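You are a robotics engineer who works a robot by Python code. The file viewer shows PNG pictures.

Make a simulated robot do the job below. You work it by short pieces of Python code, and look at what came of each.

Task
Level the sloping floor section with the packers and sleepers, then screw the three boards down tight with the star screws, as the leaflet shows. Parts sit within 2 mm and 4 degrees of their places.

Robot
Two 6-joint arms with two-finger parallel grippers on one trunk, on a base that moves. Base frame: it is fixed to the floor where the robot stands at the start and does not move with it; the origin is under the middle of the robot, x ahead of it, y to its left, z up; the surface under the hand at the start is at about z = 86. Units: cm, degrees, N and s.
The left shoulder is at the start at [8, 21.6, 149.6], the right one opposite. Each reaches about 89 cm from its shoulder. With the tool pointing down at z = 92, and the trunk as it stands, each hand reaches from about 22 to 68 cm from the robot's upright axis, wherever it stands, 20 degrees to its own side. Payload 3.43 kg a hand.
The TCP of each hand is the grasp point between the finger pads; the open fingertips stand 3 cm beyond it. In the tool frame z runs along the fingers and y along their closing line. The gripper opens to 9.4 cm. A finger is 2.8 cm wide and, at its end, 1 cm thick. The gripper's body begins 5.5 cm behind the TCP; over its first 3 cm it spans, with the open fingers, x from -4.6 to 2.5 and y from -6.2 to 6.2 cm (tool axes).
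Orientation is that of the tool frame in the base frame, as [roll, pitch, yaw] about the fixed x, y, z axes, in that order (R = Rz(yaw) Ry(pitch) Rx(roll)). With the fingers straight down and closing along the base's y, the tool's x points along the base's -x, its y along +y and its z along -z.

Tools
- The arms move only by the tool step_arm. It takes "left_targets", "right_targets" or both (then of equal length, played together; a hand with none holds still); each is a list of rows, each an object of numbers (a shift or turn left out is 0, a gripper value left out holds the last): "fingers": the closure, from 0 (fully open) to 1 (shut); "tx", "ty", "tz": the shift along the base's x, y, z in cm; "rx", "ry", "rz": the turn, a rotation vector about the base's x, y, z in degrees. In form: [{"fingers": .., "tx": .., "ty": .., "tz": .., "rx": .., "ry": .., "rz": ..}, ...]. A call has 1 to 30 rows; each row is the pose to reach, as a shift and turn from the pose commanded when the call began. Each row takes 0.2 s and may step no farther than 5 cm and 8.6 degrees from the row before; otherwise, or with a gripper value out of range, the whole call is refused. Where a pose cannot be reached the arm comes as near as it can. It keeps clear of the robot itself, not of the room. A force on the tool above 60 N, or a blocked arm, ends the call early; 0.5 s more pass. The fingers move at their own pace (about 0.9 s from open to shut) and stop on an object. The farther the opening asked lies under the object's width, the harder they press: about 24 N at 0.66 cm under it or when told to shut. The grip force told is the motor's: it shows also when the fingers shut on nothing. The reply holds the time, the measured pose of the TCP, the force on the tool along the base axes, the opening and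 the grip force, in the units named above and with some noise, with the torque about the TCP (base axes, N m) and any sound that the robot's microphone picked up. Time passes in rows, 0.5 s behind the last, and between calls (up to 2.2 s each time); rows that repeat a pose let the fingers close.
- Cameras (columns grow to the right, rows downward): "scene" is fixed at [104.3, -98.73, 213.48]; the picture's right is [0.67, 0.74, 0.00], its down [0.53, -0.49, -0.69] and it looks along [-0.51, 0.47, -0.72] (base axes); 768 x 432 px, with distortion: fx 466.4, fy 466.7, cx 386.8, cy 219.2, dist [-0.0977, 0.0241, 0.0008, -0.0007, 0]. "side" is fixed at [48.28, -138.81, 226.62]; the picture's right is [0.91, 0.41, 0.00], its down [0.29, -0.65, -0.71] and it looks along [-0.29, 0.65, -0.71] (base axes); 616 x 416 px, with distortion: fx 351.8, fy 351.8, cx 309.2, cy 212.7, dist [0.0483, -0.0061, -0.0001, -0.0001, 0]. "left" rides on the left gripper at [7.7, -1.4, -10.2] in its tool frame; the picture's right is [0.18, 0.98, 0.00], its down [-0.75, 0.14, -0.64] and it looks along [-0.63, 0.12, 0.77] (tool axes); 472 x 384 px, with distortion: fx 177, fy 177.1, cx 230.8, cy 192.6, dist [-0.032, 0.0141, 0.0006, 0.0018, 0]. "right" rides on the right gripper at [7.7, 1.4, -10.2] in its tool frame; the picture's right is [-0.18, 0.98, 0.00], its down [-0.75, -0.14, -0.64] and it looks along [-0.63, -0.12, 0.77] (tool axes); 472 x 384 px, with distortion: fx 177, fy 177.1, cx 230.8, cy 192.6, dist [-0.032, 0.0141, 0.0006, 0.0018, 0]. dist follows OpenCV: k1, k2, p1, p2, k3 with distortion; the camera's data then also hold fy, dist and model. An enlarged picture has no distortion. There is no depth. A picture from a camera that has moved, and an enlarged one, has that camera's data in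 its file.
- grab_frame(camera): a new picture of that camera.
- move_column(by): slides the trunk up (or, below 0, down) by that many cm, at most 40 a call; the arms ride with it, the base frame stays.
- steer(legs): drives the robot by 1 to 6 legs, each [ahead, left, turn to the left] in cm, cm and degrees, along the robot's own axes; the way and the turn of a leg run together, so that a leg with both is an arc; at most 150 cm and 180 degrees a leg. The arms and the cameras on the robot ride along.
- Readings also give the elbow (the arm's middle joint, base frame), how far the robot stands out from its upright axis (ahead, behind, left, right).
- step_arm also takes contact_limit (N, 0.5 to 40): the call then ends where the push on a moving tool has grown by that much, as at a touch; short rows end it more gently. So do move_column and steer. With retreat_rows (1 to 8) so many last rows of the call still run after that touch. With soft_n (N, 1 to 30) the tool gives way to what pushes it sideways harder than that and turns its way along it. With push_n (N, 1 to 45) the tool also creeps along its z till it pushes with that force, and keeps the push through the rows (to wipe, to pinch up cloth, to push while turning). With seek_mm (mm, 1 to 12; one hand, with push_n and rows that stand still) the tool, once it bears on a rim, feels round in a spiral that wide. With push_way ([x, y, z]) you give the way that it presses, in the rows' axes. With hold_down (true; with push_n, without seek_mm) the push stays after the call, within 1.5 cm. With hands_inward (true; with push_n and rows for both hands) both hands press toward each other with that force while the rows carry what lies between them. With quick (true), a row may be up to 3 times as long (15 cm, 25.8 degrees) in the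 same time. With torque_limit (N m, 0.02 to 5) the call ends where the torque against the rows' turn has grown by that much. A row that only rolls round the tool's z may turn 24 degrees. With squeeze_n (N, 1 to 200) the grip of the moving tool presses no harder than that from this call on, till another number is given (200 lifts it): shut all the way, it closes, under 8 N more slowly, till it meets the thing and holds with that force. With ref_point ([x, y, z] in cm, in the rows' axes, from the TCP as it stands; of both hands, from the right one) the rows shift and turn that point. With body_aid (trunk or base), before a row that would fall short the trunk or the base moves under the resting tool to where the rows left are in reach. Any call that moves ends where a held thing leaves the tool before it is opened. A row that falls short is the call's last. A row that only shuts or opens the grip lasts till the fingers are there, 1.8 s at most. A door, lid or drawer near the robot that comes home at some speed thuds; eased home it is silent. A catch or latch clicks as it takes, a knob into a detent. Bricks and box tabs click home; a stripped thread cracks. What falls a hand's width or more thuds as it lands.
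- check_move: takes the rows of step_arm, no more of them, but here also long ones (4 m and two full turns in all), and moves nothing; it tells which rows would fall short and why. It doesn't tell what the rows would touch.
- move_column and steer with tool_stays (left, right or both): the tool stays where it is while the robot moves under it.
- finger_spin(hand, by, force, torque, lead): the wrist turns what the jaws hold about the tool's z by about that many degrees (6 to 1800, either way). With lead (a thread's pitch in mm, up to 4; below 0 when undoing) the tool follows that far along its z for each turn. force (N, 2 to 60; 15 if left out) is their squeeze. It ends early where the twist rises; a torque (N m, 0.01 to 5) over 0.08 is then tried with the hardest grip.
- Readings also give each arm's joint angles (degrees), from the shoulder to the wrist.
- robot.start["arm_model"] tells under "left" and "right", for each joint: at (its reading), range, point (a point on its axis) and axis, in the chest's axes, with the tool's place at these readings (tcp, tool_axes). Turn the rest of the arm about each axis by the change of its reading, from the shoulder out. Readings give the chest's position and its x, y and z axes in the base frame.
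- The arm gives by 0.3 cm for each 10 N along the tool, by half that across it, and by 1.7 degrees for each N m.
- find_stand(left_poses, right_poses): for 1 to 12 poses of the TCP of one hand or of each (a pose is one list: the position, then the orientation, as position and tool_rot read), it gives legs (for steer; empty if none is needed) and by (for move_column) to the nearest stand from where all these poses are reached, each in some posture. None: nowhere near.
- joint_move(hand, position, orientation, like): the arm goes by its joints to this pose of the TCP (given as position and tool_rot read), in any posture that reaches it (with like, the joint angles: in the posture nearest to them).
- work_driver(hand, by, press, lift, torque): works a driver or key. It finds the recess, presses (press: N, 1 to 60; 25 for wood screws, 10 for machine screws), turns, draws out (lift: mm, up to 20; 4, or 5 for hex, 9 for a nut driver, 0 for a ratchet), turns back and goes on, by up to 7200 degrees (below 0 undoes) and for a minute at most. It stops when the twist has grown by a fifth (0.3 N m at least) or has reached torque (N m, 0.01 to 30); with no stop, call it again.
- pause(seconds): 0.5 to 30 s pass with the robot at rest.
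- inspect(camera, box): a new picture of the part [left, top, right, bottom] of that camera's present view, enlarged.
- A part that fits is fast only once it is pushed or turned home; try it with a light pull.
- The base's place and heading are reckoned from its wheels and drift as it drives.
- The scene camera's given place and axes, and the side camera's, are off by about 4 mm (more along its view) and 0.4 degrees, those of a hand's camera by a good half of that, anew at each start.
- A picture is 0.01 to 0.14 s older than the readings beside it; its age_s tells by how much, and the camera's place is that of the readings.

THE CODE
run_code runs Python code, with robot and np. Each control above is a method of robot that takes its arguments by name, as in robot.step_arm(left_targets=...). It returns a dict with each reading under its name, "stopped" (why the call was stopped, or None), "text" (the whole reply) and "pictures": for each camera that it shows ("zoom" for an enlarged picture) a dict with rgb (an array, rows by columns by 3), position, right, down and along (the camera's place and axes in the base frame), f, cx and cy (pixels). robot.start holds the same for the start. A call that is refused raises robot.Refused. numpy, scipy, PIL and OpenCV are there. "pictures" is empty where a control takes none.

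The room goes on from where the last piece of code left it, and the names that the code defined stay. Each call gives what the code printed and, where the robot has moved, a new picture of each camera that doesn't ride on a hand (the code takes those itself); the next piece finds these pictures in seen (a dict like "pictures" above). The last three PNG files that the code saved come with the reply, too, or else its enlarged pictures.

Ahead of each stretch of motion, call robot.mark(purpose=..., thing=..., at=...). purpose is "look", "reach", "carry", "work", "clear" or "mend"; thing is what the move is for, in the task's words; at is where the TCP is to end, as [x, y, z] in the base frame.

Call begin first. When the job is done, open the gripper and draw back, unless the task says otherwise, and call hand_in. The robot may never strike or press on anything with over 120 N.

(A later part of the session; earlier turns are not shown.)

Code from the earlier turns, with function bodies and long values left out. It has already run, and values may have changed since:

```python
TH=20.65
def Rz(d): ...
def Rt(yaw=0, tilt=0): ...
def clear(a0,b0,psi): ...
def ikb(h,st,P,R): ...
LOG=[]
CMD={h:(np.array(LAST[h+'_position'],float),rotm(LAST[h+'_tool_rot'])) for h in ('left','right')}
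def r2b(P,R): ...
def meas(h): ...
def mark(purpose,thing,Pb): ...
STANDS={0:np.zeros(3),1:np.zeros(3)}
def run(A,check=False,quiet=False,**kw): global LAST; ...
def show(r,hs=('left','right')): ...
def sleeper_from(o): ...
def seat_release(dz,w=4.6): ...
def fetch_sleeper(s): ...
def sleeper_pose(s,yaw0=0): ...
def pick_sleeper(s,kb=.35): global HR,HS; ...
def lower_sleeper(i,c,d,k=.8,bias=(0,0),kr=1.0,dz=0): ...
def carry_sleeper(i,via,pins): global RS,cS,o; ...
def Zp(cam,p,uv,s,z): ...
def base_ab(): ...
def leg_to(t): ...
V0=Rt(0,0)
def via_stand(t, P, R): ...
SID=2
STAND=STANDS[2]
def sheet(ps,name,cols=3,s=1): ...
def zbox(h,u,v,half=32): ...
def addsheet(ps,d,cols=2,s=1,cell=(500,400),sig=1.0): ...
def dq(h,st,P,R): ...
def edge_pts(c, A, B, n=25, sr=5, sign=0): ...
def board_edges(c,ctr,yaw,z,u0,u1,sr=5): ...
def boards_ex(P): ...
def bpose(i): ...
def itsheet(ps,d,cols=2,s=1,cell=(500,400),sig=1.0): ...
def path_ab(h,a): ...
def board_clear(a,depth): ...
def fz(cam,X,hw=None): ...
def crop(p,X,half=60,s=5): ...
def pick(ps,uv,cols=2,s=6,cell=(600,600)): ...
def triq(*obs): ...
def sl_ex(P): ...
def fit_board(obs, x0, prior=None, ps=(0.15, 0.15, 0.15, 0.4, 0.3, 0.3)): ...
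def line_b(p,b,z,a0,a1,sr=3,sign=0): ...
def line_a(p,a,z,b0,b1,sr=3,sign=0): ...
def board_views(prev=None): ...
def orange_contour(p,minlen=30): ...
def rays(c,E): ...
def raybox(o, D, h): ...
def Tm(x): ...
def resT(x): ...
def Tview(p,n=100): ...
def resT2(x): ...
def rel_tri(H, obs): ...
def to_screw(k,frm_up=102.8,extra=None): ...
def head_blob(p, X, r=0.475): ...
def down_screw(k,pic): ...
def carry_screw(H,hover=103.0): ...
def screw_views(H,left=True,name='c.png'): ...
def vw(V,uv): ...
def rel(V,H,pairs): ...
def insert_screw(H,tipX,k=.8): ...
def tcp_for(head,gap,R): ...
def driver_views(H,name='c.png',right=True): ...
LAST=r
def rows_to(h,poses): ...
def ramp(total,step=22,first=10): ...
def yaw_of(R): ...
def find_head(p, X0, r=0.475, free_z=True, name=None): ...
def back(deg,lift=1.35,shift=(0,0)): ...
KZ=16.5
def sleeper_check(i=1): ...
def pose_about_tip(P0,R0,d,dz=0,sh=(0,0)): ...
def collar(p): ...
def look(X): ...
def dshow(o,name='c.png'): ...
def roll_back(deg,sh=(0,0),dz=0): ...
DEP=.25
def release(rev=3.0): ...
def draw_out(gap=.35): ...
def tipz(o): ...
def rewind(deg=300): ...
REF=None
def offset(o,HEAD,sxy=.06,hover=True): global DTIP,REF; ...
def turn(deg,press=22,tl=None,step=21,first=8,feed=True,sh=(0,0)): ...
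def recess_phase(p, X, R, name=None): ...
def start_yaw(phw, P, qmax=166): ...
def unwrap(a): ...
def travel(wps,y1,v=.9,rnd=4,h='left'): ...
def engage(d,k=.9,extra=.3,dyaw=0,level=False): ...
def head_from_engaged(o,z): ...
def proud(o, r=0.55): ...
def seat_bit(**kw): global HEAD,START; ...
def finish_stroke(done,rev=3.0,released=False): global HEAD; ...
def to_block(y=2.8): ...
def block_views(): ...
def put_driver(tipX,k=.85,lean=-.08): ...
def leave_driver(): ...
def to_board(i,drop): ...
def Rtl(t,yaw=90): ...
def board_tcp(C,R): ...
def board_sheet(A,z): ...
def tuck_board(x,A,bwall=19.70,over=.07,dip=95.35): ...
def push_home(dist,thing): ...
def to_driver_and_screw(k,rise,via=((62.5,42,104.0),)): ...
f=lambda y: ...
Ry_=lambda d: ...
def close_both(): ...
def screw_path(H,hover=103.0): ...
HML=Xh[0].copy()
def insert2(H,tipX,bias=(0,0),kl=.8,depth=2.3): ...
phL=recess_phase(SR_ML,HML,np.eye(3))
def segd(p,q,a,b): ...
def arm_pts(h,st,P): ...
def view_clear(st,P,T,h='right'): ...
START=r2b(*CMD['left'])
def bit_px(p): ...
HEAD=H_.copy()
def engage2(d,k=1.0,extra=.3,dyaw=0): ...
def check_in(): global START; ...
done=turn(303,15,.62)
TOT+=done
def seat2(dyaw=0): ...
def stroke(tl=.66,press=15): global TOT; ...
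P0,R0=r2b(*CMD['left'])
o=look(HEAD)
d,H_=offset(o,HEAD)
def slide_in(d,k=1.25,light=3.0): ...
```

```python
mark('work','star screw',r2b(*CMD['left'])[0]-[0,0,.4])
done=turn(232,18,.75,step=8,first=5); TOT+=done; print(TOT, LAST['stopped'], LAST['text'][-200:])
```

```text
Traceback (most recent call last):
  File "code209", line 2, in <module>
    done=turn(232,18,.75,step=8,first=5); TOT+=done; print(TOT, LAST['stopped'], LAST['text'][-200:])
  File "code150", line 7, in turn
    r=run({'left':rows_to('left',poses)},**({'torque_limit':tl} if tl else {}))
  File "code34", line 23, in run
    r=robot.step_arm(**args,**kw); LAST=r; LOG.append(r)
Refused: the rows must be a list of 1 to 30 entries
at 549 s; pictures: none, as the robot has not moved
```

```python
print(len(ramp(-215,8,5)))
done=turn(215,18,.75,step=8,first=5); TOT+=done; print(TOT, LAST['stopped'], LAST['text'][-200:])
```

```text
28
t 553.8 stopped: stopped in row 17 (left hand): the torque grew by the amount asked; the commanded pose is now the measured one trunk 150.5 ['stopped in row 17 (left hand): the torque grew by the amount asked; the commanded pose is now the measured one']
  left ab [ 60.57  14.61 106.  ] err [0. 0. 0.] [0. 0. 0.] F [-2.91 -0.08  1.  ] T [0.07 0.27 0.29] w 2.59 24.2 q [ -39.   29.    0.   78.    0. -107.  -31.]
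turned 111.6 twist 0.29 push 1.0
1641.2999999999997 stopped in row 17 (left hand): the torque grew by the amount asked; the commanded pose is now the measured one chest axes: [[0.9357, 0.3527, -0.0003], [-0.3527, 0.9357, 0.0001], [0.0003, 0.0001, 1.0]]
stopped in row 17 (left hand): the torque grew by the amount asked; the commanded pose is now the measured one
at 554 s; pictures: scene, side
```

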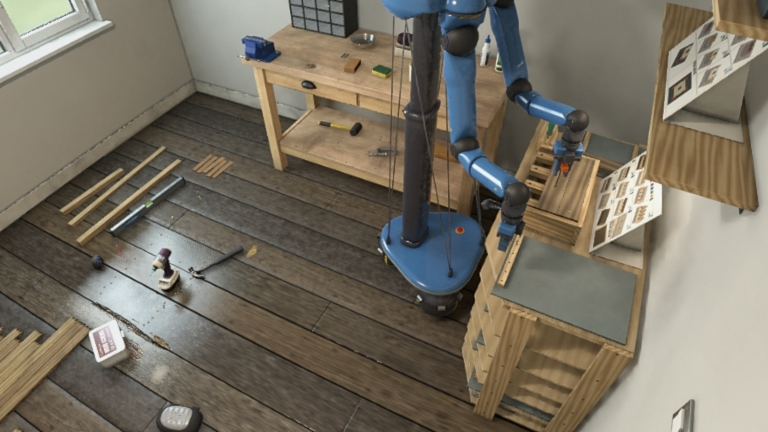

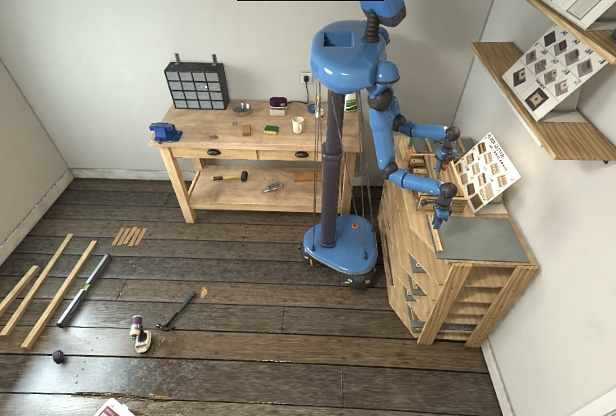

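```python
def out_after_stop(gap=.4):
    CMD['left']=meas('left'); P0,R0=r2b(*CMD['left']); T=np.array(LAST['left_ft_torque'])@Rz(TH); F=np.array([-T[1],T[0]])/.1
    sh=np.clip(F*.055,-.2,.2); up=max(LAST['left_ft_force'][2]+.6,0)/KZ; d=float(np.clip(T[2]*7,0,3)); print(F,sh,d)
    run({'left':rows_to('left',[pose_about_tip(P0,R0,d,up*.5,sh),pose_about_tip(P0,R0,d,up+.1,sh),pose_about_tip(P0,R0,d,up+DEP+.1,sh),pose_about_tip(P0,R0,d,up+DEP+gap,sh)])})
HEAD=np.array([60.53,14.47,96.48])
out_after_stop(.45)
o=look(HEAD); d,H_=offset(o,HEAD); dshow(o); print(tipz(o),r2b(*CMD['left'])[0],o['bit']); find_head(o['hand'],HEAD,name='a.png')
```

```text
[-2.73  0.71] [-0.15  0.04] 2.0299999999999994
t 554.8 stopped: None trunk 150.53 []
  left ab [ 60.41  14.7  106.68] err [ 0.    0.05 -0.12] [ 0.05 -0.41 -0.63] F [ 0.13  0.91 -0.7 ] T [0.01 0.01 0.04] w 2.6 23.4 q [ -39.   29.    0.   79.    0. -108.  -30.]
tip-head [0.03 0.03 0.31] head [60.59 14.5  96.48] cams 2 res 0.9 r 0.463 42 tip in tool [-0.16 -0.04 10.  ]
cell 400 400
[60.61 14.62 96.73] [ 60.41  14.65 106.8 ] (np.float64(241.325), 148.0)
at 555 s; pictures: scene, side, c.png, a.png
```

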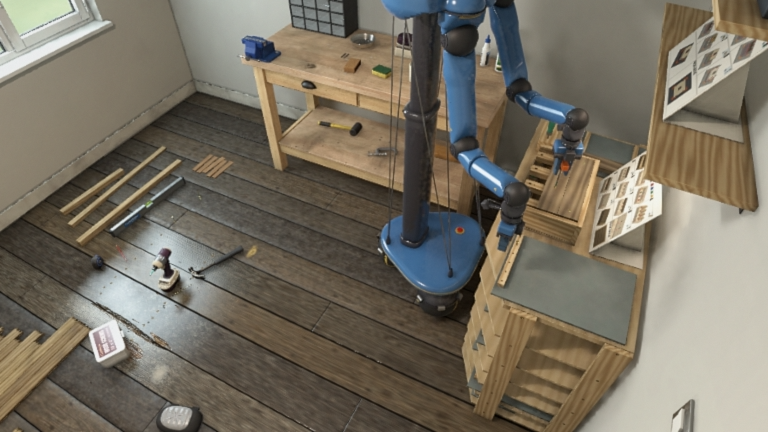

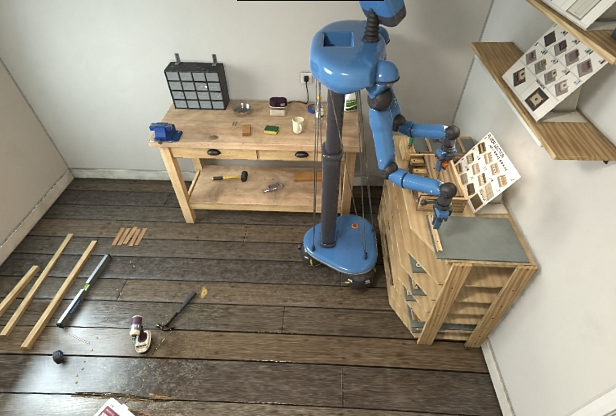

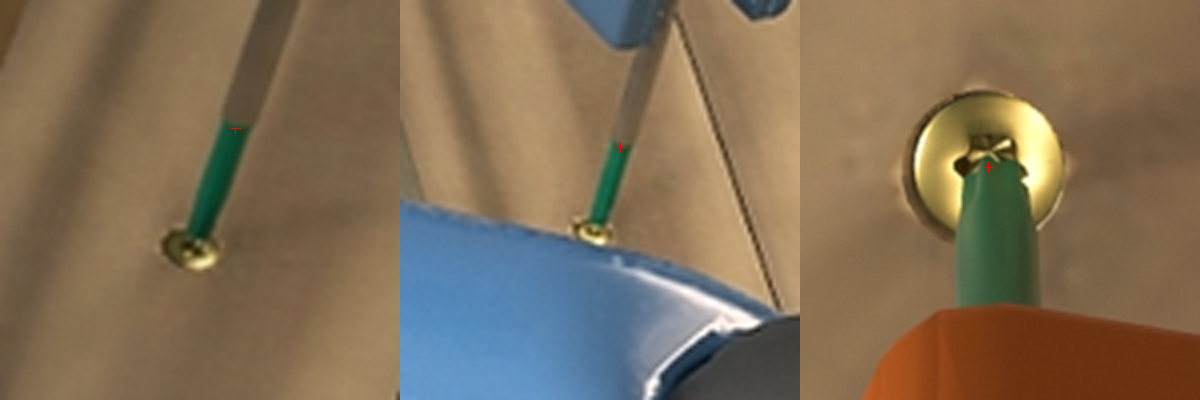

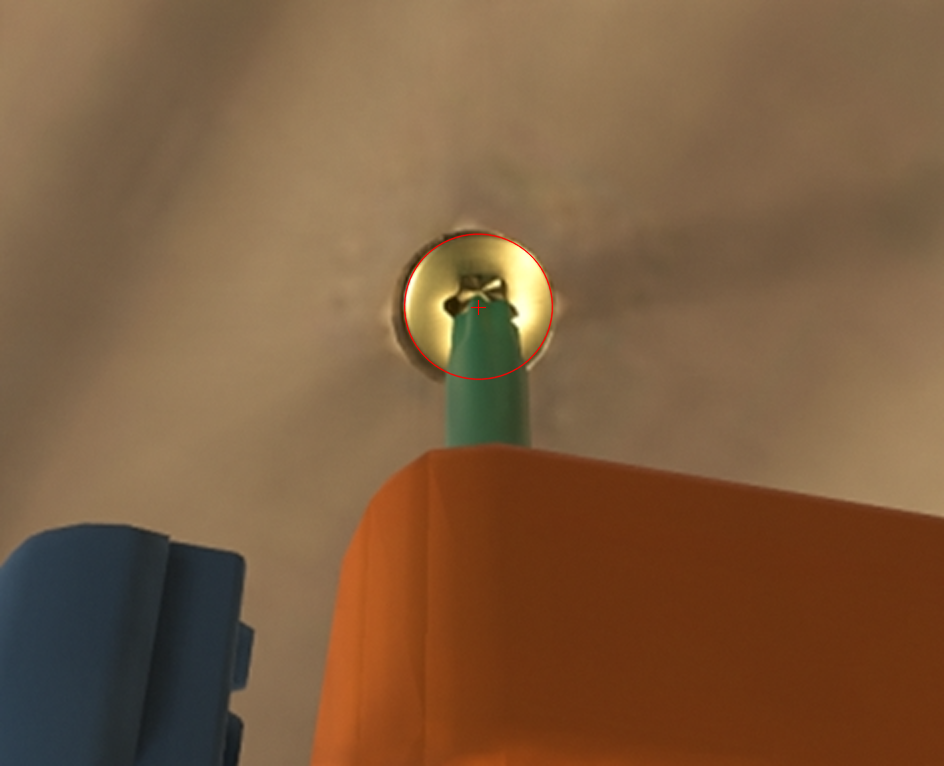

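```python
print(STANDS,SID,STAND)
s=base_ab(); print(s,clear(*s))
for da,db in [(0,0),(0,3),(-1.5,2),(-1.5,3),(-2.5,0),(-2,1)]:
    st=(s[0]+da,s[1]+db,s[2])
    print(da,db,round(clear(*st),1),'ML q6',round(ikb('left',(*st,.87),(60.5,24.6,108.5),V0)['q'][5],1),'board d',round(ikb('left',(*st,.87-5.5),(77.2,48.3,91.6),V0)['d'],1),'place q6',round(ikb('left',(*st,.87-5.5),(51.55,19.27,101),V0)['q'][5],1),'block q6',round(ikb('left',(*st,.87),(50.1,58.9,103.9),V0)['q'][5],1))
```

```text
{0: array([0., 0., 0.]), 1: array([ 0.42, -0.8 , -0.84]), 2: array([ 0.3 , -0.26, -0.37])} 2 [ 0.3  -0.26 -0.37]
[11.77 26.19 -0.37] 5.426174919794647
0 0 5.4 ML q6 -116.6 board d 66.1 place q6 -116.3 block q6 -115.4
0 3 5.4 ML q6 -115.3 board d 66.1 place q6 -115.0 block q6 -115.5
-1.5 2 6.9 ML q6 -114.6 board d 67.4 place q6 -114.7 block q6 -115.4
-1.5 3 6.9 ML q6 -114.1 board d 67.4 place q6 -114.2 block q6 -115.4
-2.5 0 7.9 ML q6 -114.7 board d 68.3 place q6 -115.1 block q6 -115.1
-2 1 7.4 ML q6 -114.6 board d 67.8 place q6 -114.9 block q6 -115.2
at 555 s; pictures: none, as the robot has not moved
```

```python
def drive(leg):
    global LAST
    x0=np.array(LAST['robot x, y, heading']); r=robot.steer(legs=[leg]); LAST=r; LOG.append(r); x1=np.array(r['robot x, y, heading']); M=Rz(x1[2]-x0[2])
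    for h in CMD: CMD[h]=(M@(CMD[h][0]-np.r_[x0[:2],0])+np.r_[x1[:2],0],M@CMD[h][1])
    print(x0,x1); show(r)
DTIP=np.array([-.16,-.04,10.0]); HEAD=HML.copy(); SH=np.array([-1.5,3.0,0])
YS,q0=start_yaw(phL[0],HEAD-SH+[0,0,10.4]); T1=tcp_for(HEAD,.6,Rt(YS))-SH; print(YS,q0,T1)
P0,R0=r2b(*CMD['left'])
ps=travel([P0+[0,0,1.6],T1+[0,-2,.1],T1],YS,rnd=1)
aL=unwrap(rows_to('left',ps)); print(len(aL),np.round([p for p,_ in ps],1).tolist())
assert run({'left':aL},check=True)
```

```text
117.8 31.79654819283108 [ 62.1   21.39 108.42]
24 [[60.4, 14.6, 106.9], [60.4, 14.6, 107.2], [60.4, 14.6, 107.6], [60.4, 14.7, 108.0], [60.5, 15.0, 108.3], [60.6, 15.3, 108.4], [60.8, 15.7, 108.4], [60.9, 16.0, 108.4], [61.0, 16.4, 108.4], [61.2, 16.8, 108.5], [61.3, 17.1, 108.5], [61.4, 17.5, 108.5], [61.6, 17.9, 108.5], [61.7, 18.2, 108.5], [61.8, 18.6, 108.5], [61.9, 19.0, 108.5], [62.0, 19.3, 108.5], [62.1, 19.7, 108.5], [62.1, 20.1, 108.5], [62.1, 20.5, 108.5], [62.1, 20.9, 108.4], [62.1, 21.2, 108.4], [62.1, 21.3, 108.4], [62.1, 21.4, 108.4]]
at 555 s; pictures: scene, side
```

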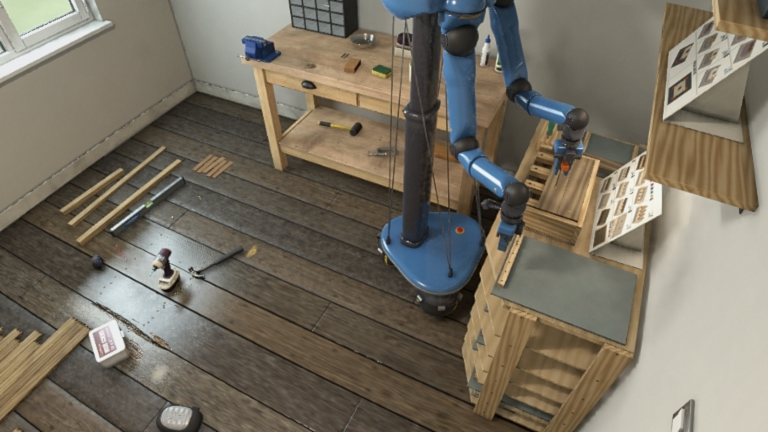

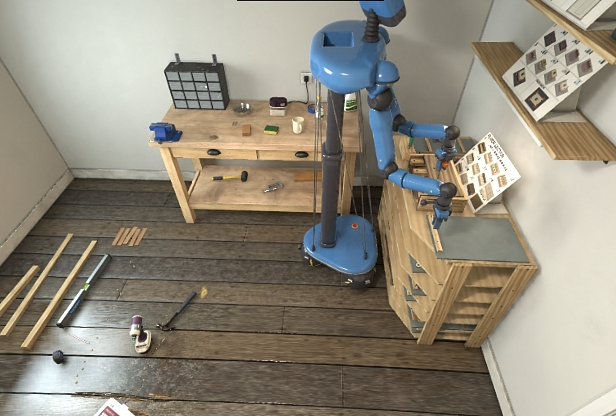

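```python
mark('carry','star driver',T1+SH)
run({'left':aL})
s=base_ab(); leg=(Rz(-s[2])@SH); drive([float(leg[0]),float(leg[1]),0.0])
o=look(HEAD); d,H_=offset(o,HEAD,sxy=.15); print(recess_phase(o['hand'],o['head'][0],o['R'],name='a.png')); dshow(o); print(tipz(o),base_ab())
```

```text
t 560.1 stopped: None trunk 150.53 []
  left ab [ 62.19  21.42 108.47] err [0.09 0.04 0.05] [ 0.31  0.5  -0.92] F [-0.28  0.96 -0.8 ] T [-0.04 -0.01  0.01] w 2.6 24.3 q [ -31.   26.    0.   87.    0. -114.  149.]
[ 1.19 28.47 20.6 ] [-1.16 30.87 20.8 ]
t 561.5 stopped: None trunk 150.61 []
  left ab [ 60.65  24.93 108.54] err [-0.13  0.28  0.12] [-0.19  0.35 -0.82] F [0.15 1.54 0.  ] T [-0.04 -0.02 -0.01] w 2.6 24.3 q [ -31.   26.    0.   87.    0. -114.  149.]
  right ab [ 49.77 -20.69 101.02] err [-0.58  0.08  0.52] [-0.4  -0.   -0.32] F [-0.11 -0.28  0.5 ] T [-0.06 -0.03  0.01] w 2.0 0.1 q [  42.   12.    0.   94.   -0. -106.  -42.]
tip-head [0.28 0.21 0.87] head [60.44 24.5  97.82] cams 2 res 0.8 r 0.465 48 tip in tool [-0.16 -0.01 10.  ]
(np.float64(28.4), np.float64(-30.0), np.float32(1.32))
cell 400 400
[60.73 24.69 98.71] [10.06 29.7  -0.35]
at 562 s; pictures: scene, side, a.png, c.png
```

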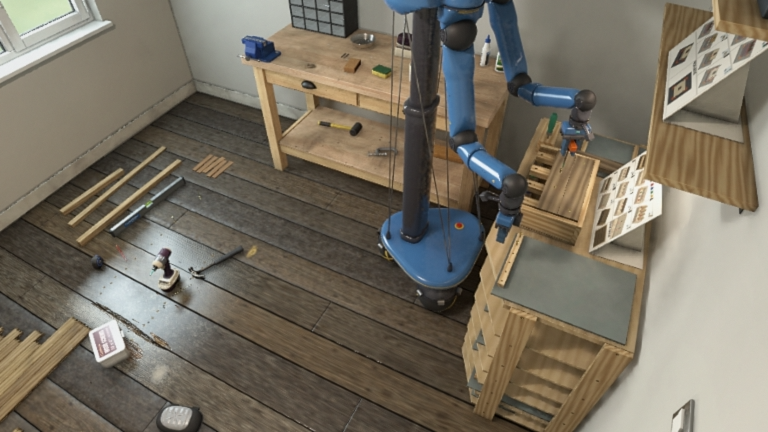

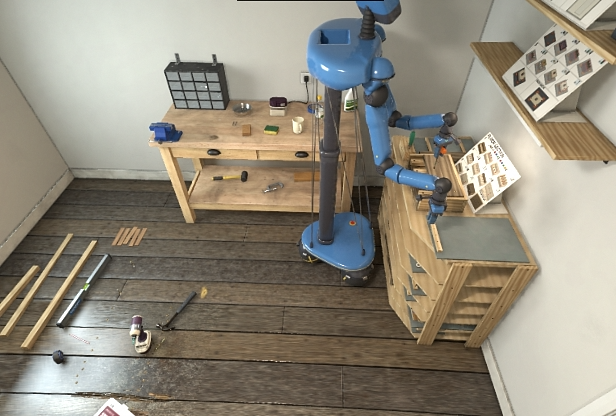

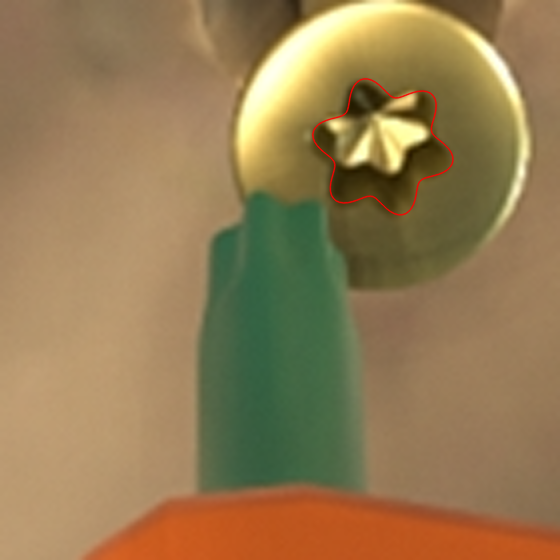

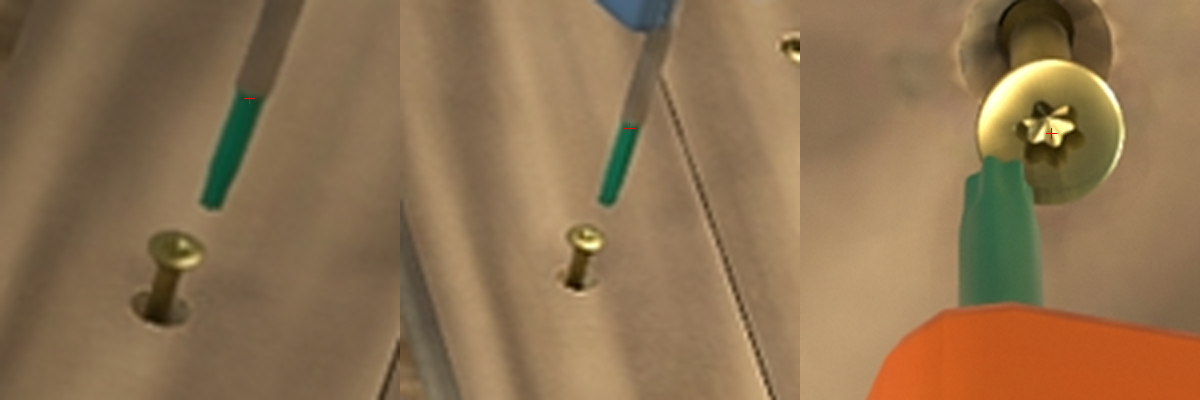

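```python
HEAD=H_.copy(); mark('work','star screw',tcp_for(HEAD,-.3,r2b(*CMD['left'])[1]))
def approach(d,gap=.2,dyaw=0,k=1.0):
    P0,R0=r2b(*CMD['left']); tip=P0+R0@DTIP-np.r_[k*d[:2],0]; R1=Rz(dyaw)@R0; aim=tip-R1@DTIP; g=d[2]-gap
    run({'left':rows_to('left',[(aim-[0,0,g*.5],R1),(aim-[0,0,g],R1)])})
approach(d,.22,dyaw=-1.2)
o=look(HEAD); d,H_=offset(o,HEAD,sxy=.1); dshow(o); print(tipz(o))
```

```text
t 562.3 stopped: None trunk 150.46 []
  left ab [ 60.49  24.42 107.98] err [-0.02 -0.02  0.21] [-0.13  0.49 -0.62] F [ 0.26 -0.74 -0.9 ] T [-0.02  0.03 -0.03] w 2.6 24.0 q [ -32.   26.    0.   87.    0. -113.  148.]
tip-head [-0.05 -0.04  0.27] head [60.42 24.5  97.82] cams 2 res 0.2 r 0.468 45 tip in tool [-0.16 -0.   10.  ]
cell 400 400
[60.39 24.46 98.1 ]
at 562 s; pictures: scene, side, c.png
```

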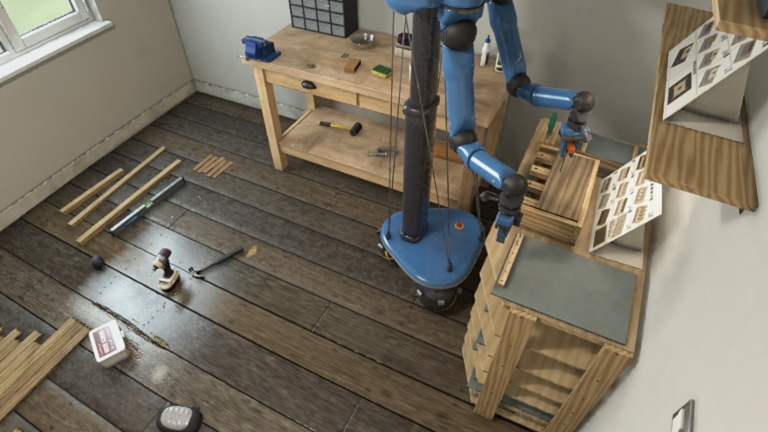

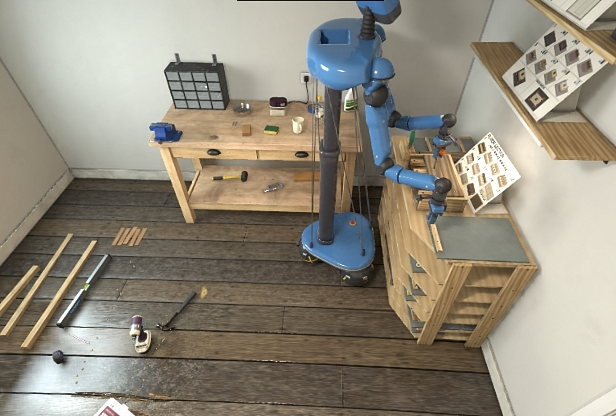

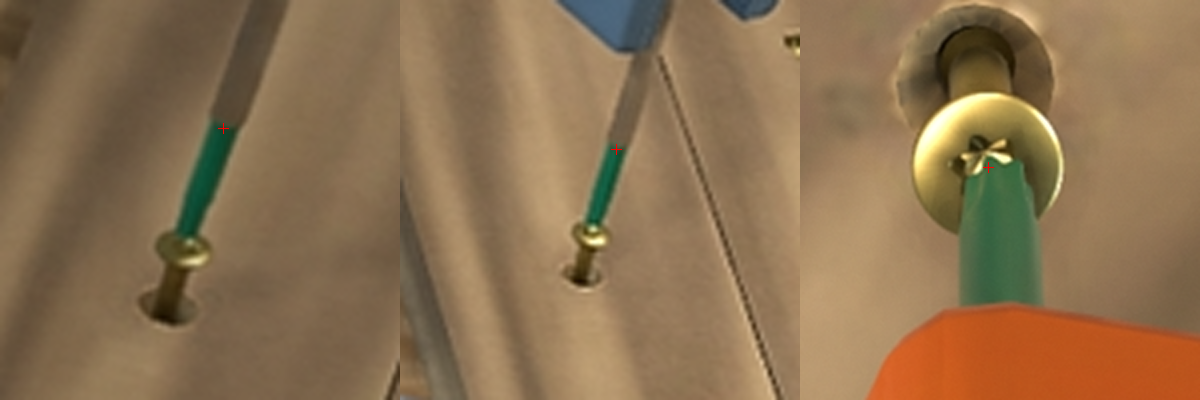

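```python
HEAD=H_.copy()
engage2(d,k=1.0); check_in()
o=look(HEAD); HEAD=head_from_engaged(o,97.80); print(HEAD,tipz(o))
done=turn(312,24,.6,sh=(.08,.08)); TOT=done
finish_stroke(done)
```

```text
t 563.6 stopped: None trunk 150.47 []
  left ab [ 60.63  24.36 107.5 ] err [ 0.07 -0.12  0.56] [-0.18  0.13 -0.62] F [-0.83 -0.22 10.5 ] T [-0.03  0.06  0.03] w 2.6 24.5 q [ -32.   26.    0.   86.    0. -112.  148.]
tip-head [ 0.08 -0.12 -0.02] head [60.51 24.43 97.81] cams 2 res 1.5 r 0.464 43 tip in tool [-0.16 -0.   10.  ]
cell 400 400
px [-0.71  3.71]
Traceback (most recent call last):
  File "code216", line 2, in <module>
    engage2(d,k=1.0); check_in()
                      ~~~~~~~~^^
  File "code203", line 8, in check_in
    if not(d[2]<-.14 and np.abs(e).max()<6): raise RuntimeError('bit not in')
                                             ^^^^^^^^^^^^^^^^^^^^^^^^^^^^^^^^
RuntimeError: bit not in
at 564 s; pictures: scene, side, c.png
```

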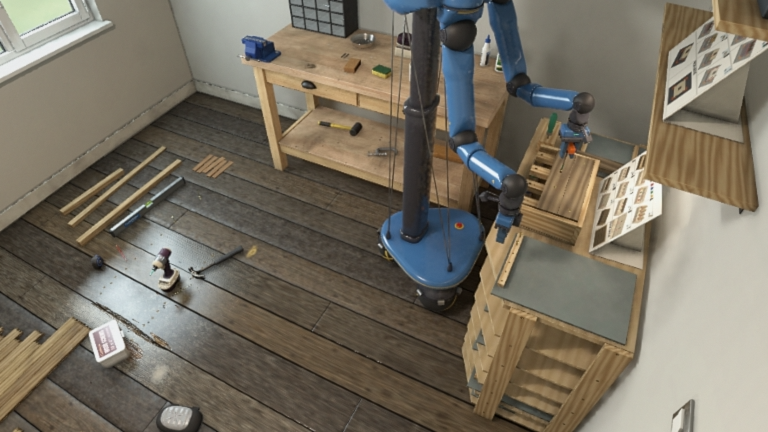

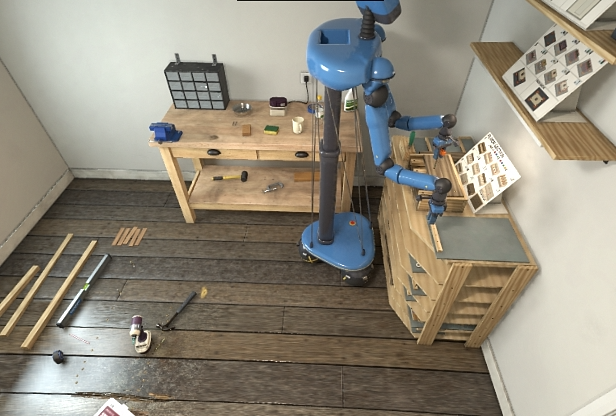

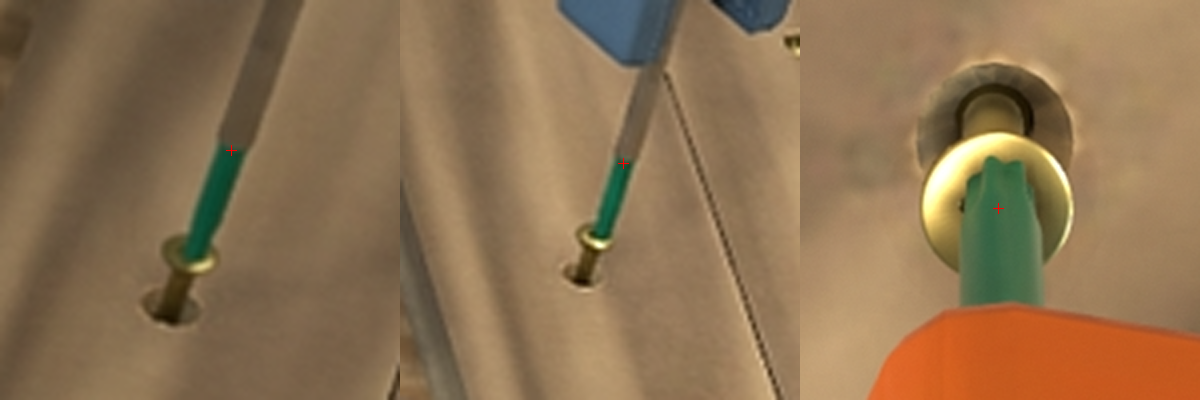

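```python
mark('mend','star screw',r2b(*CMD['left'])[0])
slide_in(np.array([.08,-.15,0]),k=1.1,light=2.5); check_in()
```

```text
t 565.4 stopped: None trunk 150.55 []
  left ab [ 60.34  24.53 107.4 ] err [-0.14 -0.09  0.23] [-0.31  0.18 -0.72] F [ 0.69 -1.86  2.2 ] T [-0.2  -0.12  0.  ] w 2.59 23.9 q [ -31.   25.    0.   87.    0. -112.  148.]
tip-head [ 0.01  0.02 -0.28] head [60.41 24.52 97.82] cams 2 res 0.4 r 0.466 44 tip in tool [-0.16 -0.   10.  ]
cell 400 400
px [1.58 0.2 ]
at 565 s; pictures: scene, side, c.png
```

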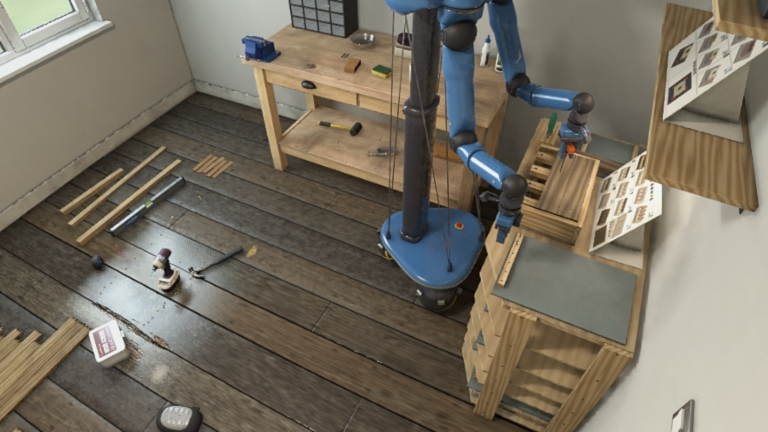

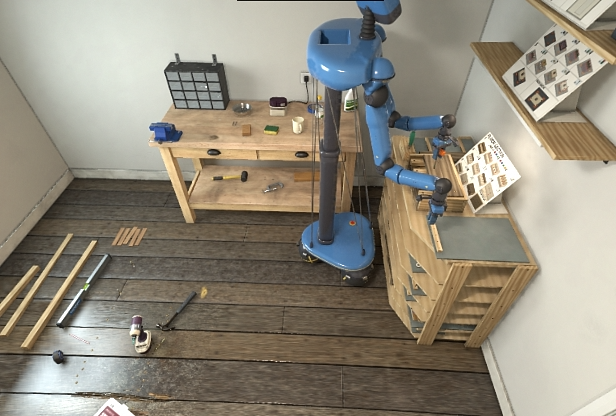

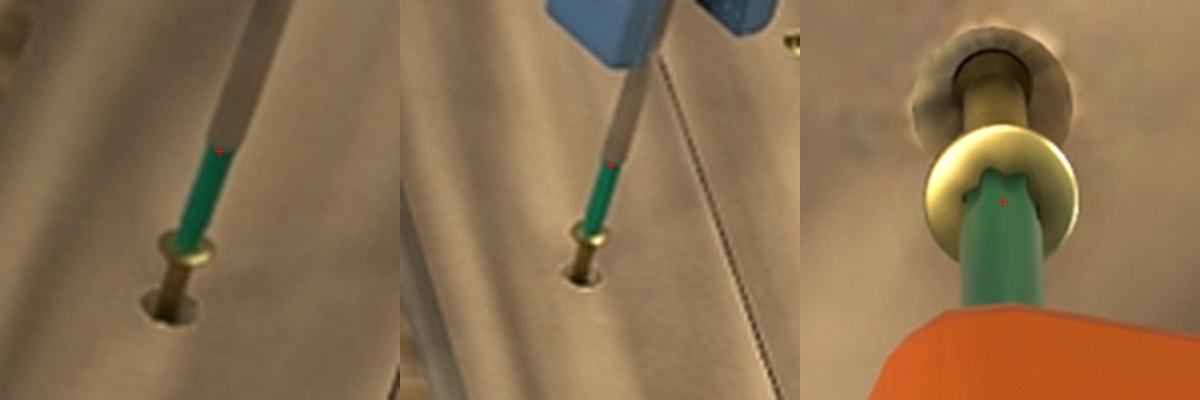

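```python
mark('work','star screw',r2b(*CMD['left'])[0]-[0,0,1])
o=look(HEAD); HEAD=head_from_engaged(o,97.80); print(HEAD,tipz(o))
START=(START[0]+[.05,-.09,0],START[1])
done=turn(312,23,.6,sh=(.03,-.06)); TOT=done
finish_stroke(done)
```

```text
[60.42 24.54 97.8 ] [60.42 24.58 97.52]
t 569.3 stopped: None trunk 150.52 []
  left ab [ 60.6   24.6  106.98] err [-0.01 -0.04  1.29] [-0.73 -0.01 -0.62] F [-0.15  1.02 26.1 ] T [-0.    0.02  0.16] w 2.59 24.2 q [ -31.   25.    0.   86.    1. -111. -164.]
turned 312.2 twist 0.16 push 26.1
t 570.1 stopped: None trunk 150.55 []
  left ab [ 60.66  24.58 107.16] err [ 0.04 -0.07 -0.03] [-0.62  0.45 -1.02] F [ 1.5  -1.42 -0.2 ] T [-0.13 -0.12 -0.03] w 2.59 24.1 q [ -31.   25.    0.   86.    1. -112. -161.]
head z seen 97.59 reckoned 97.55
side load [ 1.25 -1.35] shift [ 0.08 -0.08] untwist 0
t 571.4 stopped: None trunk 150.56 []
  left ab [ 60.76  24.5  107.71] err [ 0.06 -0.07 -0.1 ] [-0.38  0.6  -1.02] F [-0.55 -1.18 -0.2 ] T [-0.02 -0.02  0.04] w 2.59 23.8 q [ -31.   26.    0.   86.    1. -113. -161.]
tip-head [ 0.05 -0.06  0.3 ] head [60.57 24.61 97.55] cams 2 res 0.6 r 0.466 44 tip in tool [-0.29  0.06 10.  ]
cell 400 400
at 571 s; pictures: scene, side, c.png
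```

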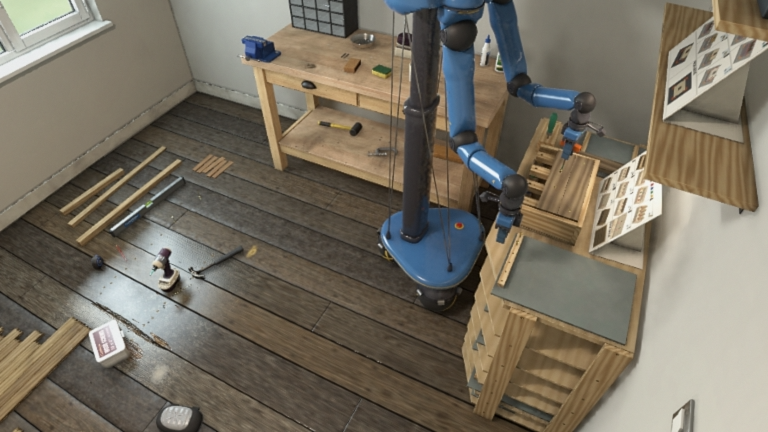

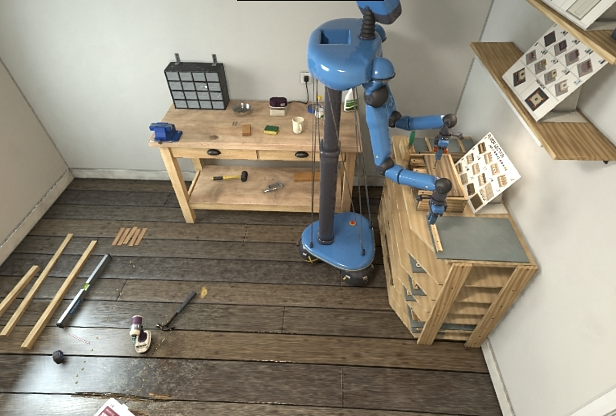

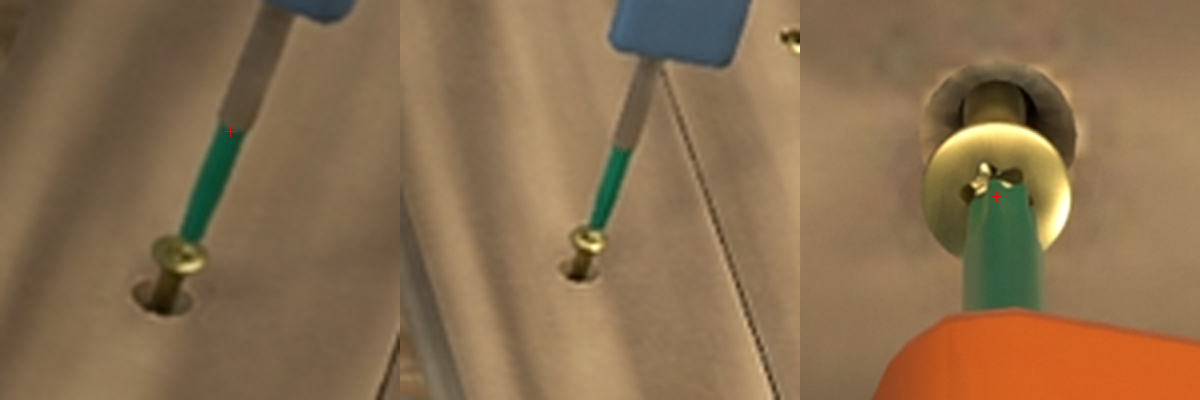

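```python
def bit_state():
    o=look(HEAD); d,H_=offset(o,HEAD,hover=False); dshow(o); e=o['head'][2]-REF; print('px',e)
    return (d[2]<-.14 and np.abs(e).max()<6),d
def seat2(dyaw=0):
    global START
    o=look(HEAD); d,H_=offset(o,HEAD)
    if not(np.abs(d[:2]).max()<.4 and .1<d[2]<1.2): dshow(o); raise RuntimeError('aim looks wrong')
    engage2(d,k=.95,dyaw=dyaw,extra=.25); ok,d=bit_state()
    if not ok and np.linalg.norm(d[:2])>.06 and np.linalg.norm(d[:2])<.3 and LAST['left_ft_force'][2]>3:
        slide_in(d,k=1.15,light=2.5); ok,d=bit_state()
    if not ok: raise RuntimeError('bit not in')
    START=r2b(*CMD['left'])
START=(START[0]+[.2,-.05,0],START[1])
for i in range(2): stroke(.6+.02*i)
```

```text
t 574.9 stopped: None trunk 150.56 []
  left ab [ 60.61  24.59 107.82] err [-0.1   0.11  0.01] [ 0.04  0.54 -0.62] F [-0.06 -0.73 -0.9 ] T [-0.02 -0.02  0.05] w 2.59 24.2 q [ -31.   26.    0.   87.    0. -113.  139.]
tip-head [-0.    0.21  0.4 ] head [60.55 24.58 97.55] cams 2 res 0.8 r 0.466 47 tip in tool [-0.29  0.04 10.  ]
t 575.9 stopped: None trunk 150.5 []
  left ab [ 60.58  24.33 107.35] err [-0.12  0.05  0.43] [ 0.07  0.44 -0.72] F [-0.91  0.13  6.  ] T [ 0.04  0.03 -0.02] w 2.59 24.1 q [ -32.   26.    0.   86.    0. -112.  139.]
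tip-head [ 0.01 -0.1  -0.1 ] head [60.56 24.57 97.55] cams 2 res 0.9 r 0.467 44 tip in tool [-0.29  0.04 10.  ]
cell 400 400
px [-2.67  2.29]
t 576.8 stopped: None trunk 150.7 []
  left ab [ 60.58  24.38 107.35] err [-0.11 -0.    0.49] [-0.18  0.26 -0.92] F [ 0.48 -1.57 10.5 ] T [-0.05 -0.   -0.02] w 2.59 24.1 q [ -32.   26.    0.   86.    0. -112.  139.]
tip-head [ 0.01 -0.09 -0.1 ] head [60.55 24.58 97.55] cams 2 res 0.8 r 0.465 43 tip in tool [-0.29  0.04 10.  ]
cell 400 400
px [-2.54  2.36]
Traceback (most recent call last):
  File "code219", line 14, in <module>
    for i in range(2): stroke(.6+.02*i)
                       ~~~~~~^^^^^^^^^^
  File "code204", line 7, in stroke
    rewind(300); seat2(); done=turn(303,press,tl); TOT+=done
                 ~~~~~^^
  File "code219", line 11, in seat2
    if not ok: raise RuntimeError('bit not in')
               ^^^^^^^^^^^^^^^^^^^^^^^^^^^^^^^^
RuntimeError: bit not in
at 577 s; pictures: scene, side, c.png
```

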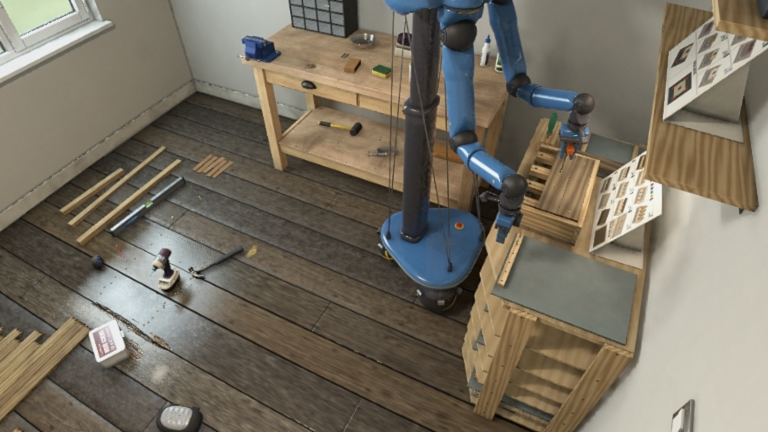

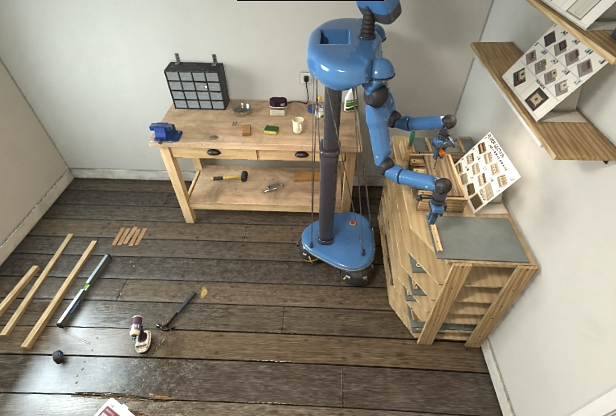

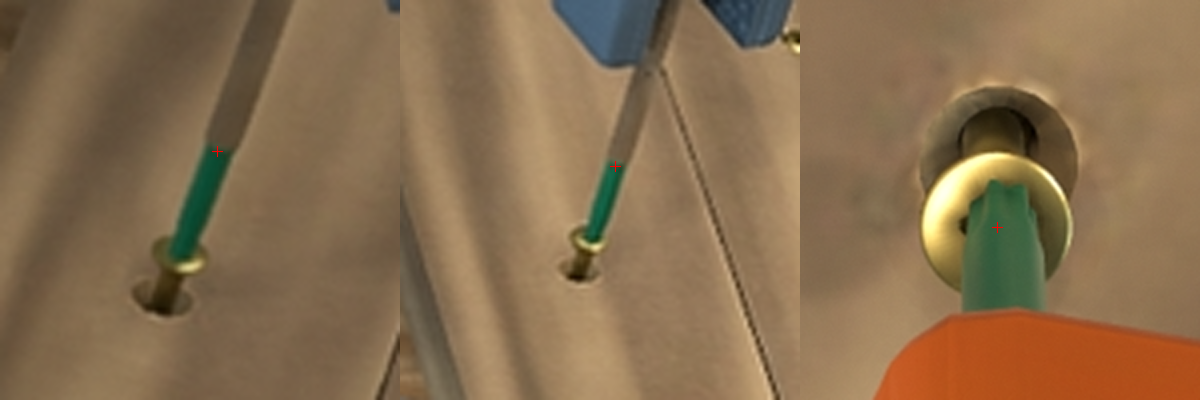

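```python
def slide_in(d,light=1.0,more=.07):
    P0,R0=r2b(*CMD['left']); up=(LAST['left_ft_force'][2]+.6-light)/KZ; n=np.linalg.norm(d[:2]); s=-np.r_[d[:2],0]*(n+more)/n
    T=np.array(LAST['left_ft_torque'])@Rz(TH); s=s+np.r_[-T[1],T[0],0]/.1*.045
    run({'left':rows_to('left',[(P0+[0,0,up],R0),(P0+[0,0,up]+s*.6,R0),(P0+[0,0,up-.1]+s,R0),(P0+[0,0,up-.42]+s*.8,R0)])})
mark('mend','star screw',r2b(*CMD['left'])[0])
slide_in(np.array([.02,-.11,0])); print(bit_state())
```

```text
t 577.9 stopped: None trunk 150.69 []
  left ab [ 60.5   24.61 107.27] err [-0.17  0.11  0.21] [ 0.07  0.44 -0.92] F [-0.55 -0.33  4.8 ] T [ 0.03  0.03 -0.01] w 2.59 24.2 q [ -31.   26.    0.   86.    0. -112.  139.]
tip-head [-0.12  0.29 -0.1 ] head [60.56 24.57 97.55] cams 2 res 0.9 r 0.466 45 tip in tool [-0.29  0.04 10.  ]
cell 400 400
px [  2.45 -29.1 ]
(np.False_, array([-0.12,  0.29, -0.1 ]))
at 578 s; pictures: scene, side, c.png
```

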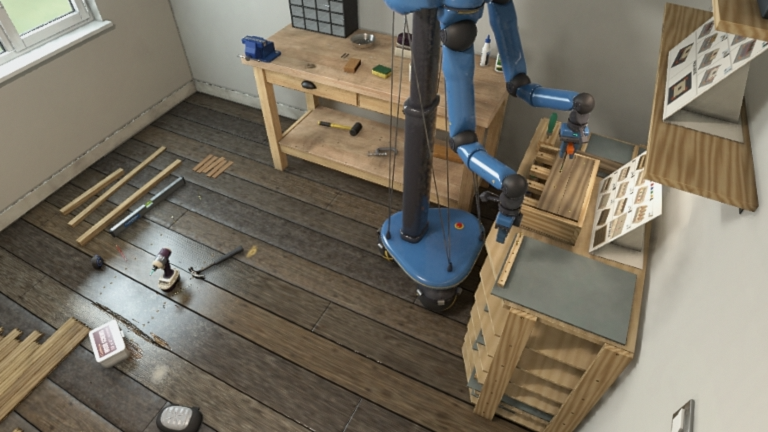

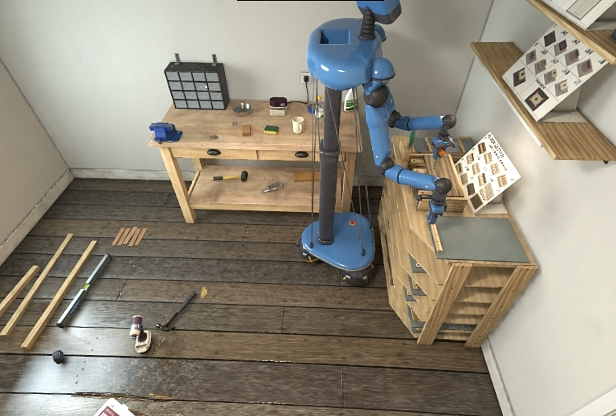

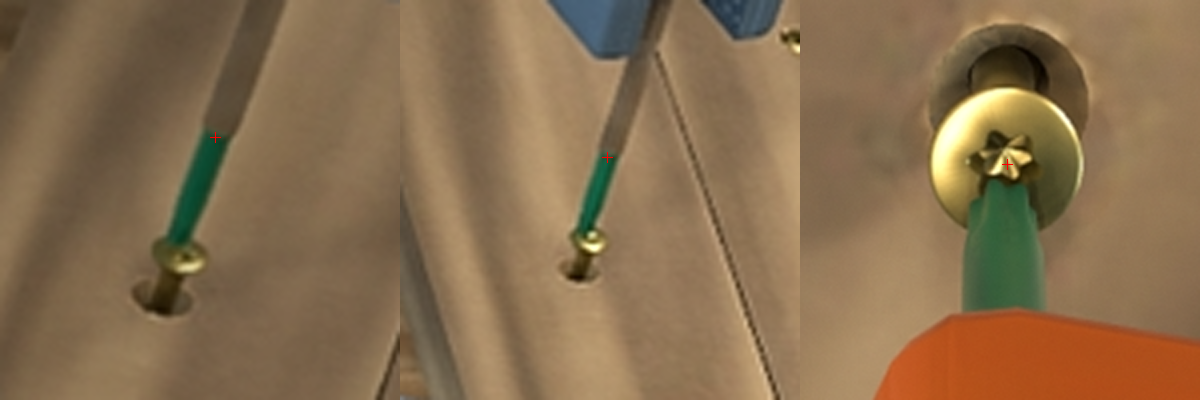

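```python
def rub(d,more=.06,dz=0):
    P0,R0=r2b(*CMD['left']); n=np.linalg.norm(d[:2]); s=-np.r_[d[:2],0]*(n+more)/n; N=int(np.ceil((n+more)/.12))
    run({'left':rows_to('left',[(P0+s*(i+1)/N+[0,0,dz],R0) for i in range(N)])})
rub(np.array([-.10,.29,0]),more=.03); print(bit_state())
```

```text
t 578.9 stopped: None trunk 150.53 []
  left ab [ 60.64  24.29 106.99] err [-0.14  0.11 -0.07] [ 0.3   0.72 -0.82] F [-1.44  2.14 -0.5 ] T [0.16 0.09 0.  ] w 2.59 23.8 q [ -32.   26.    0.   85.    0. -112.  139.]
tip-head [-0.02  0.06 -0.43] head [60.56 24.55 97.55] cams 2 res 1.3 r 0.465 44 tip in tool [-0.29  0.04 10.  ]
cell 400 400
px [1.25 0.96]
(np.True_, array([-0.02,  0.06, -0.43]))
at 579 s; pictures: scene, side, c.png
```

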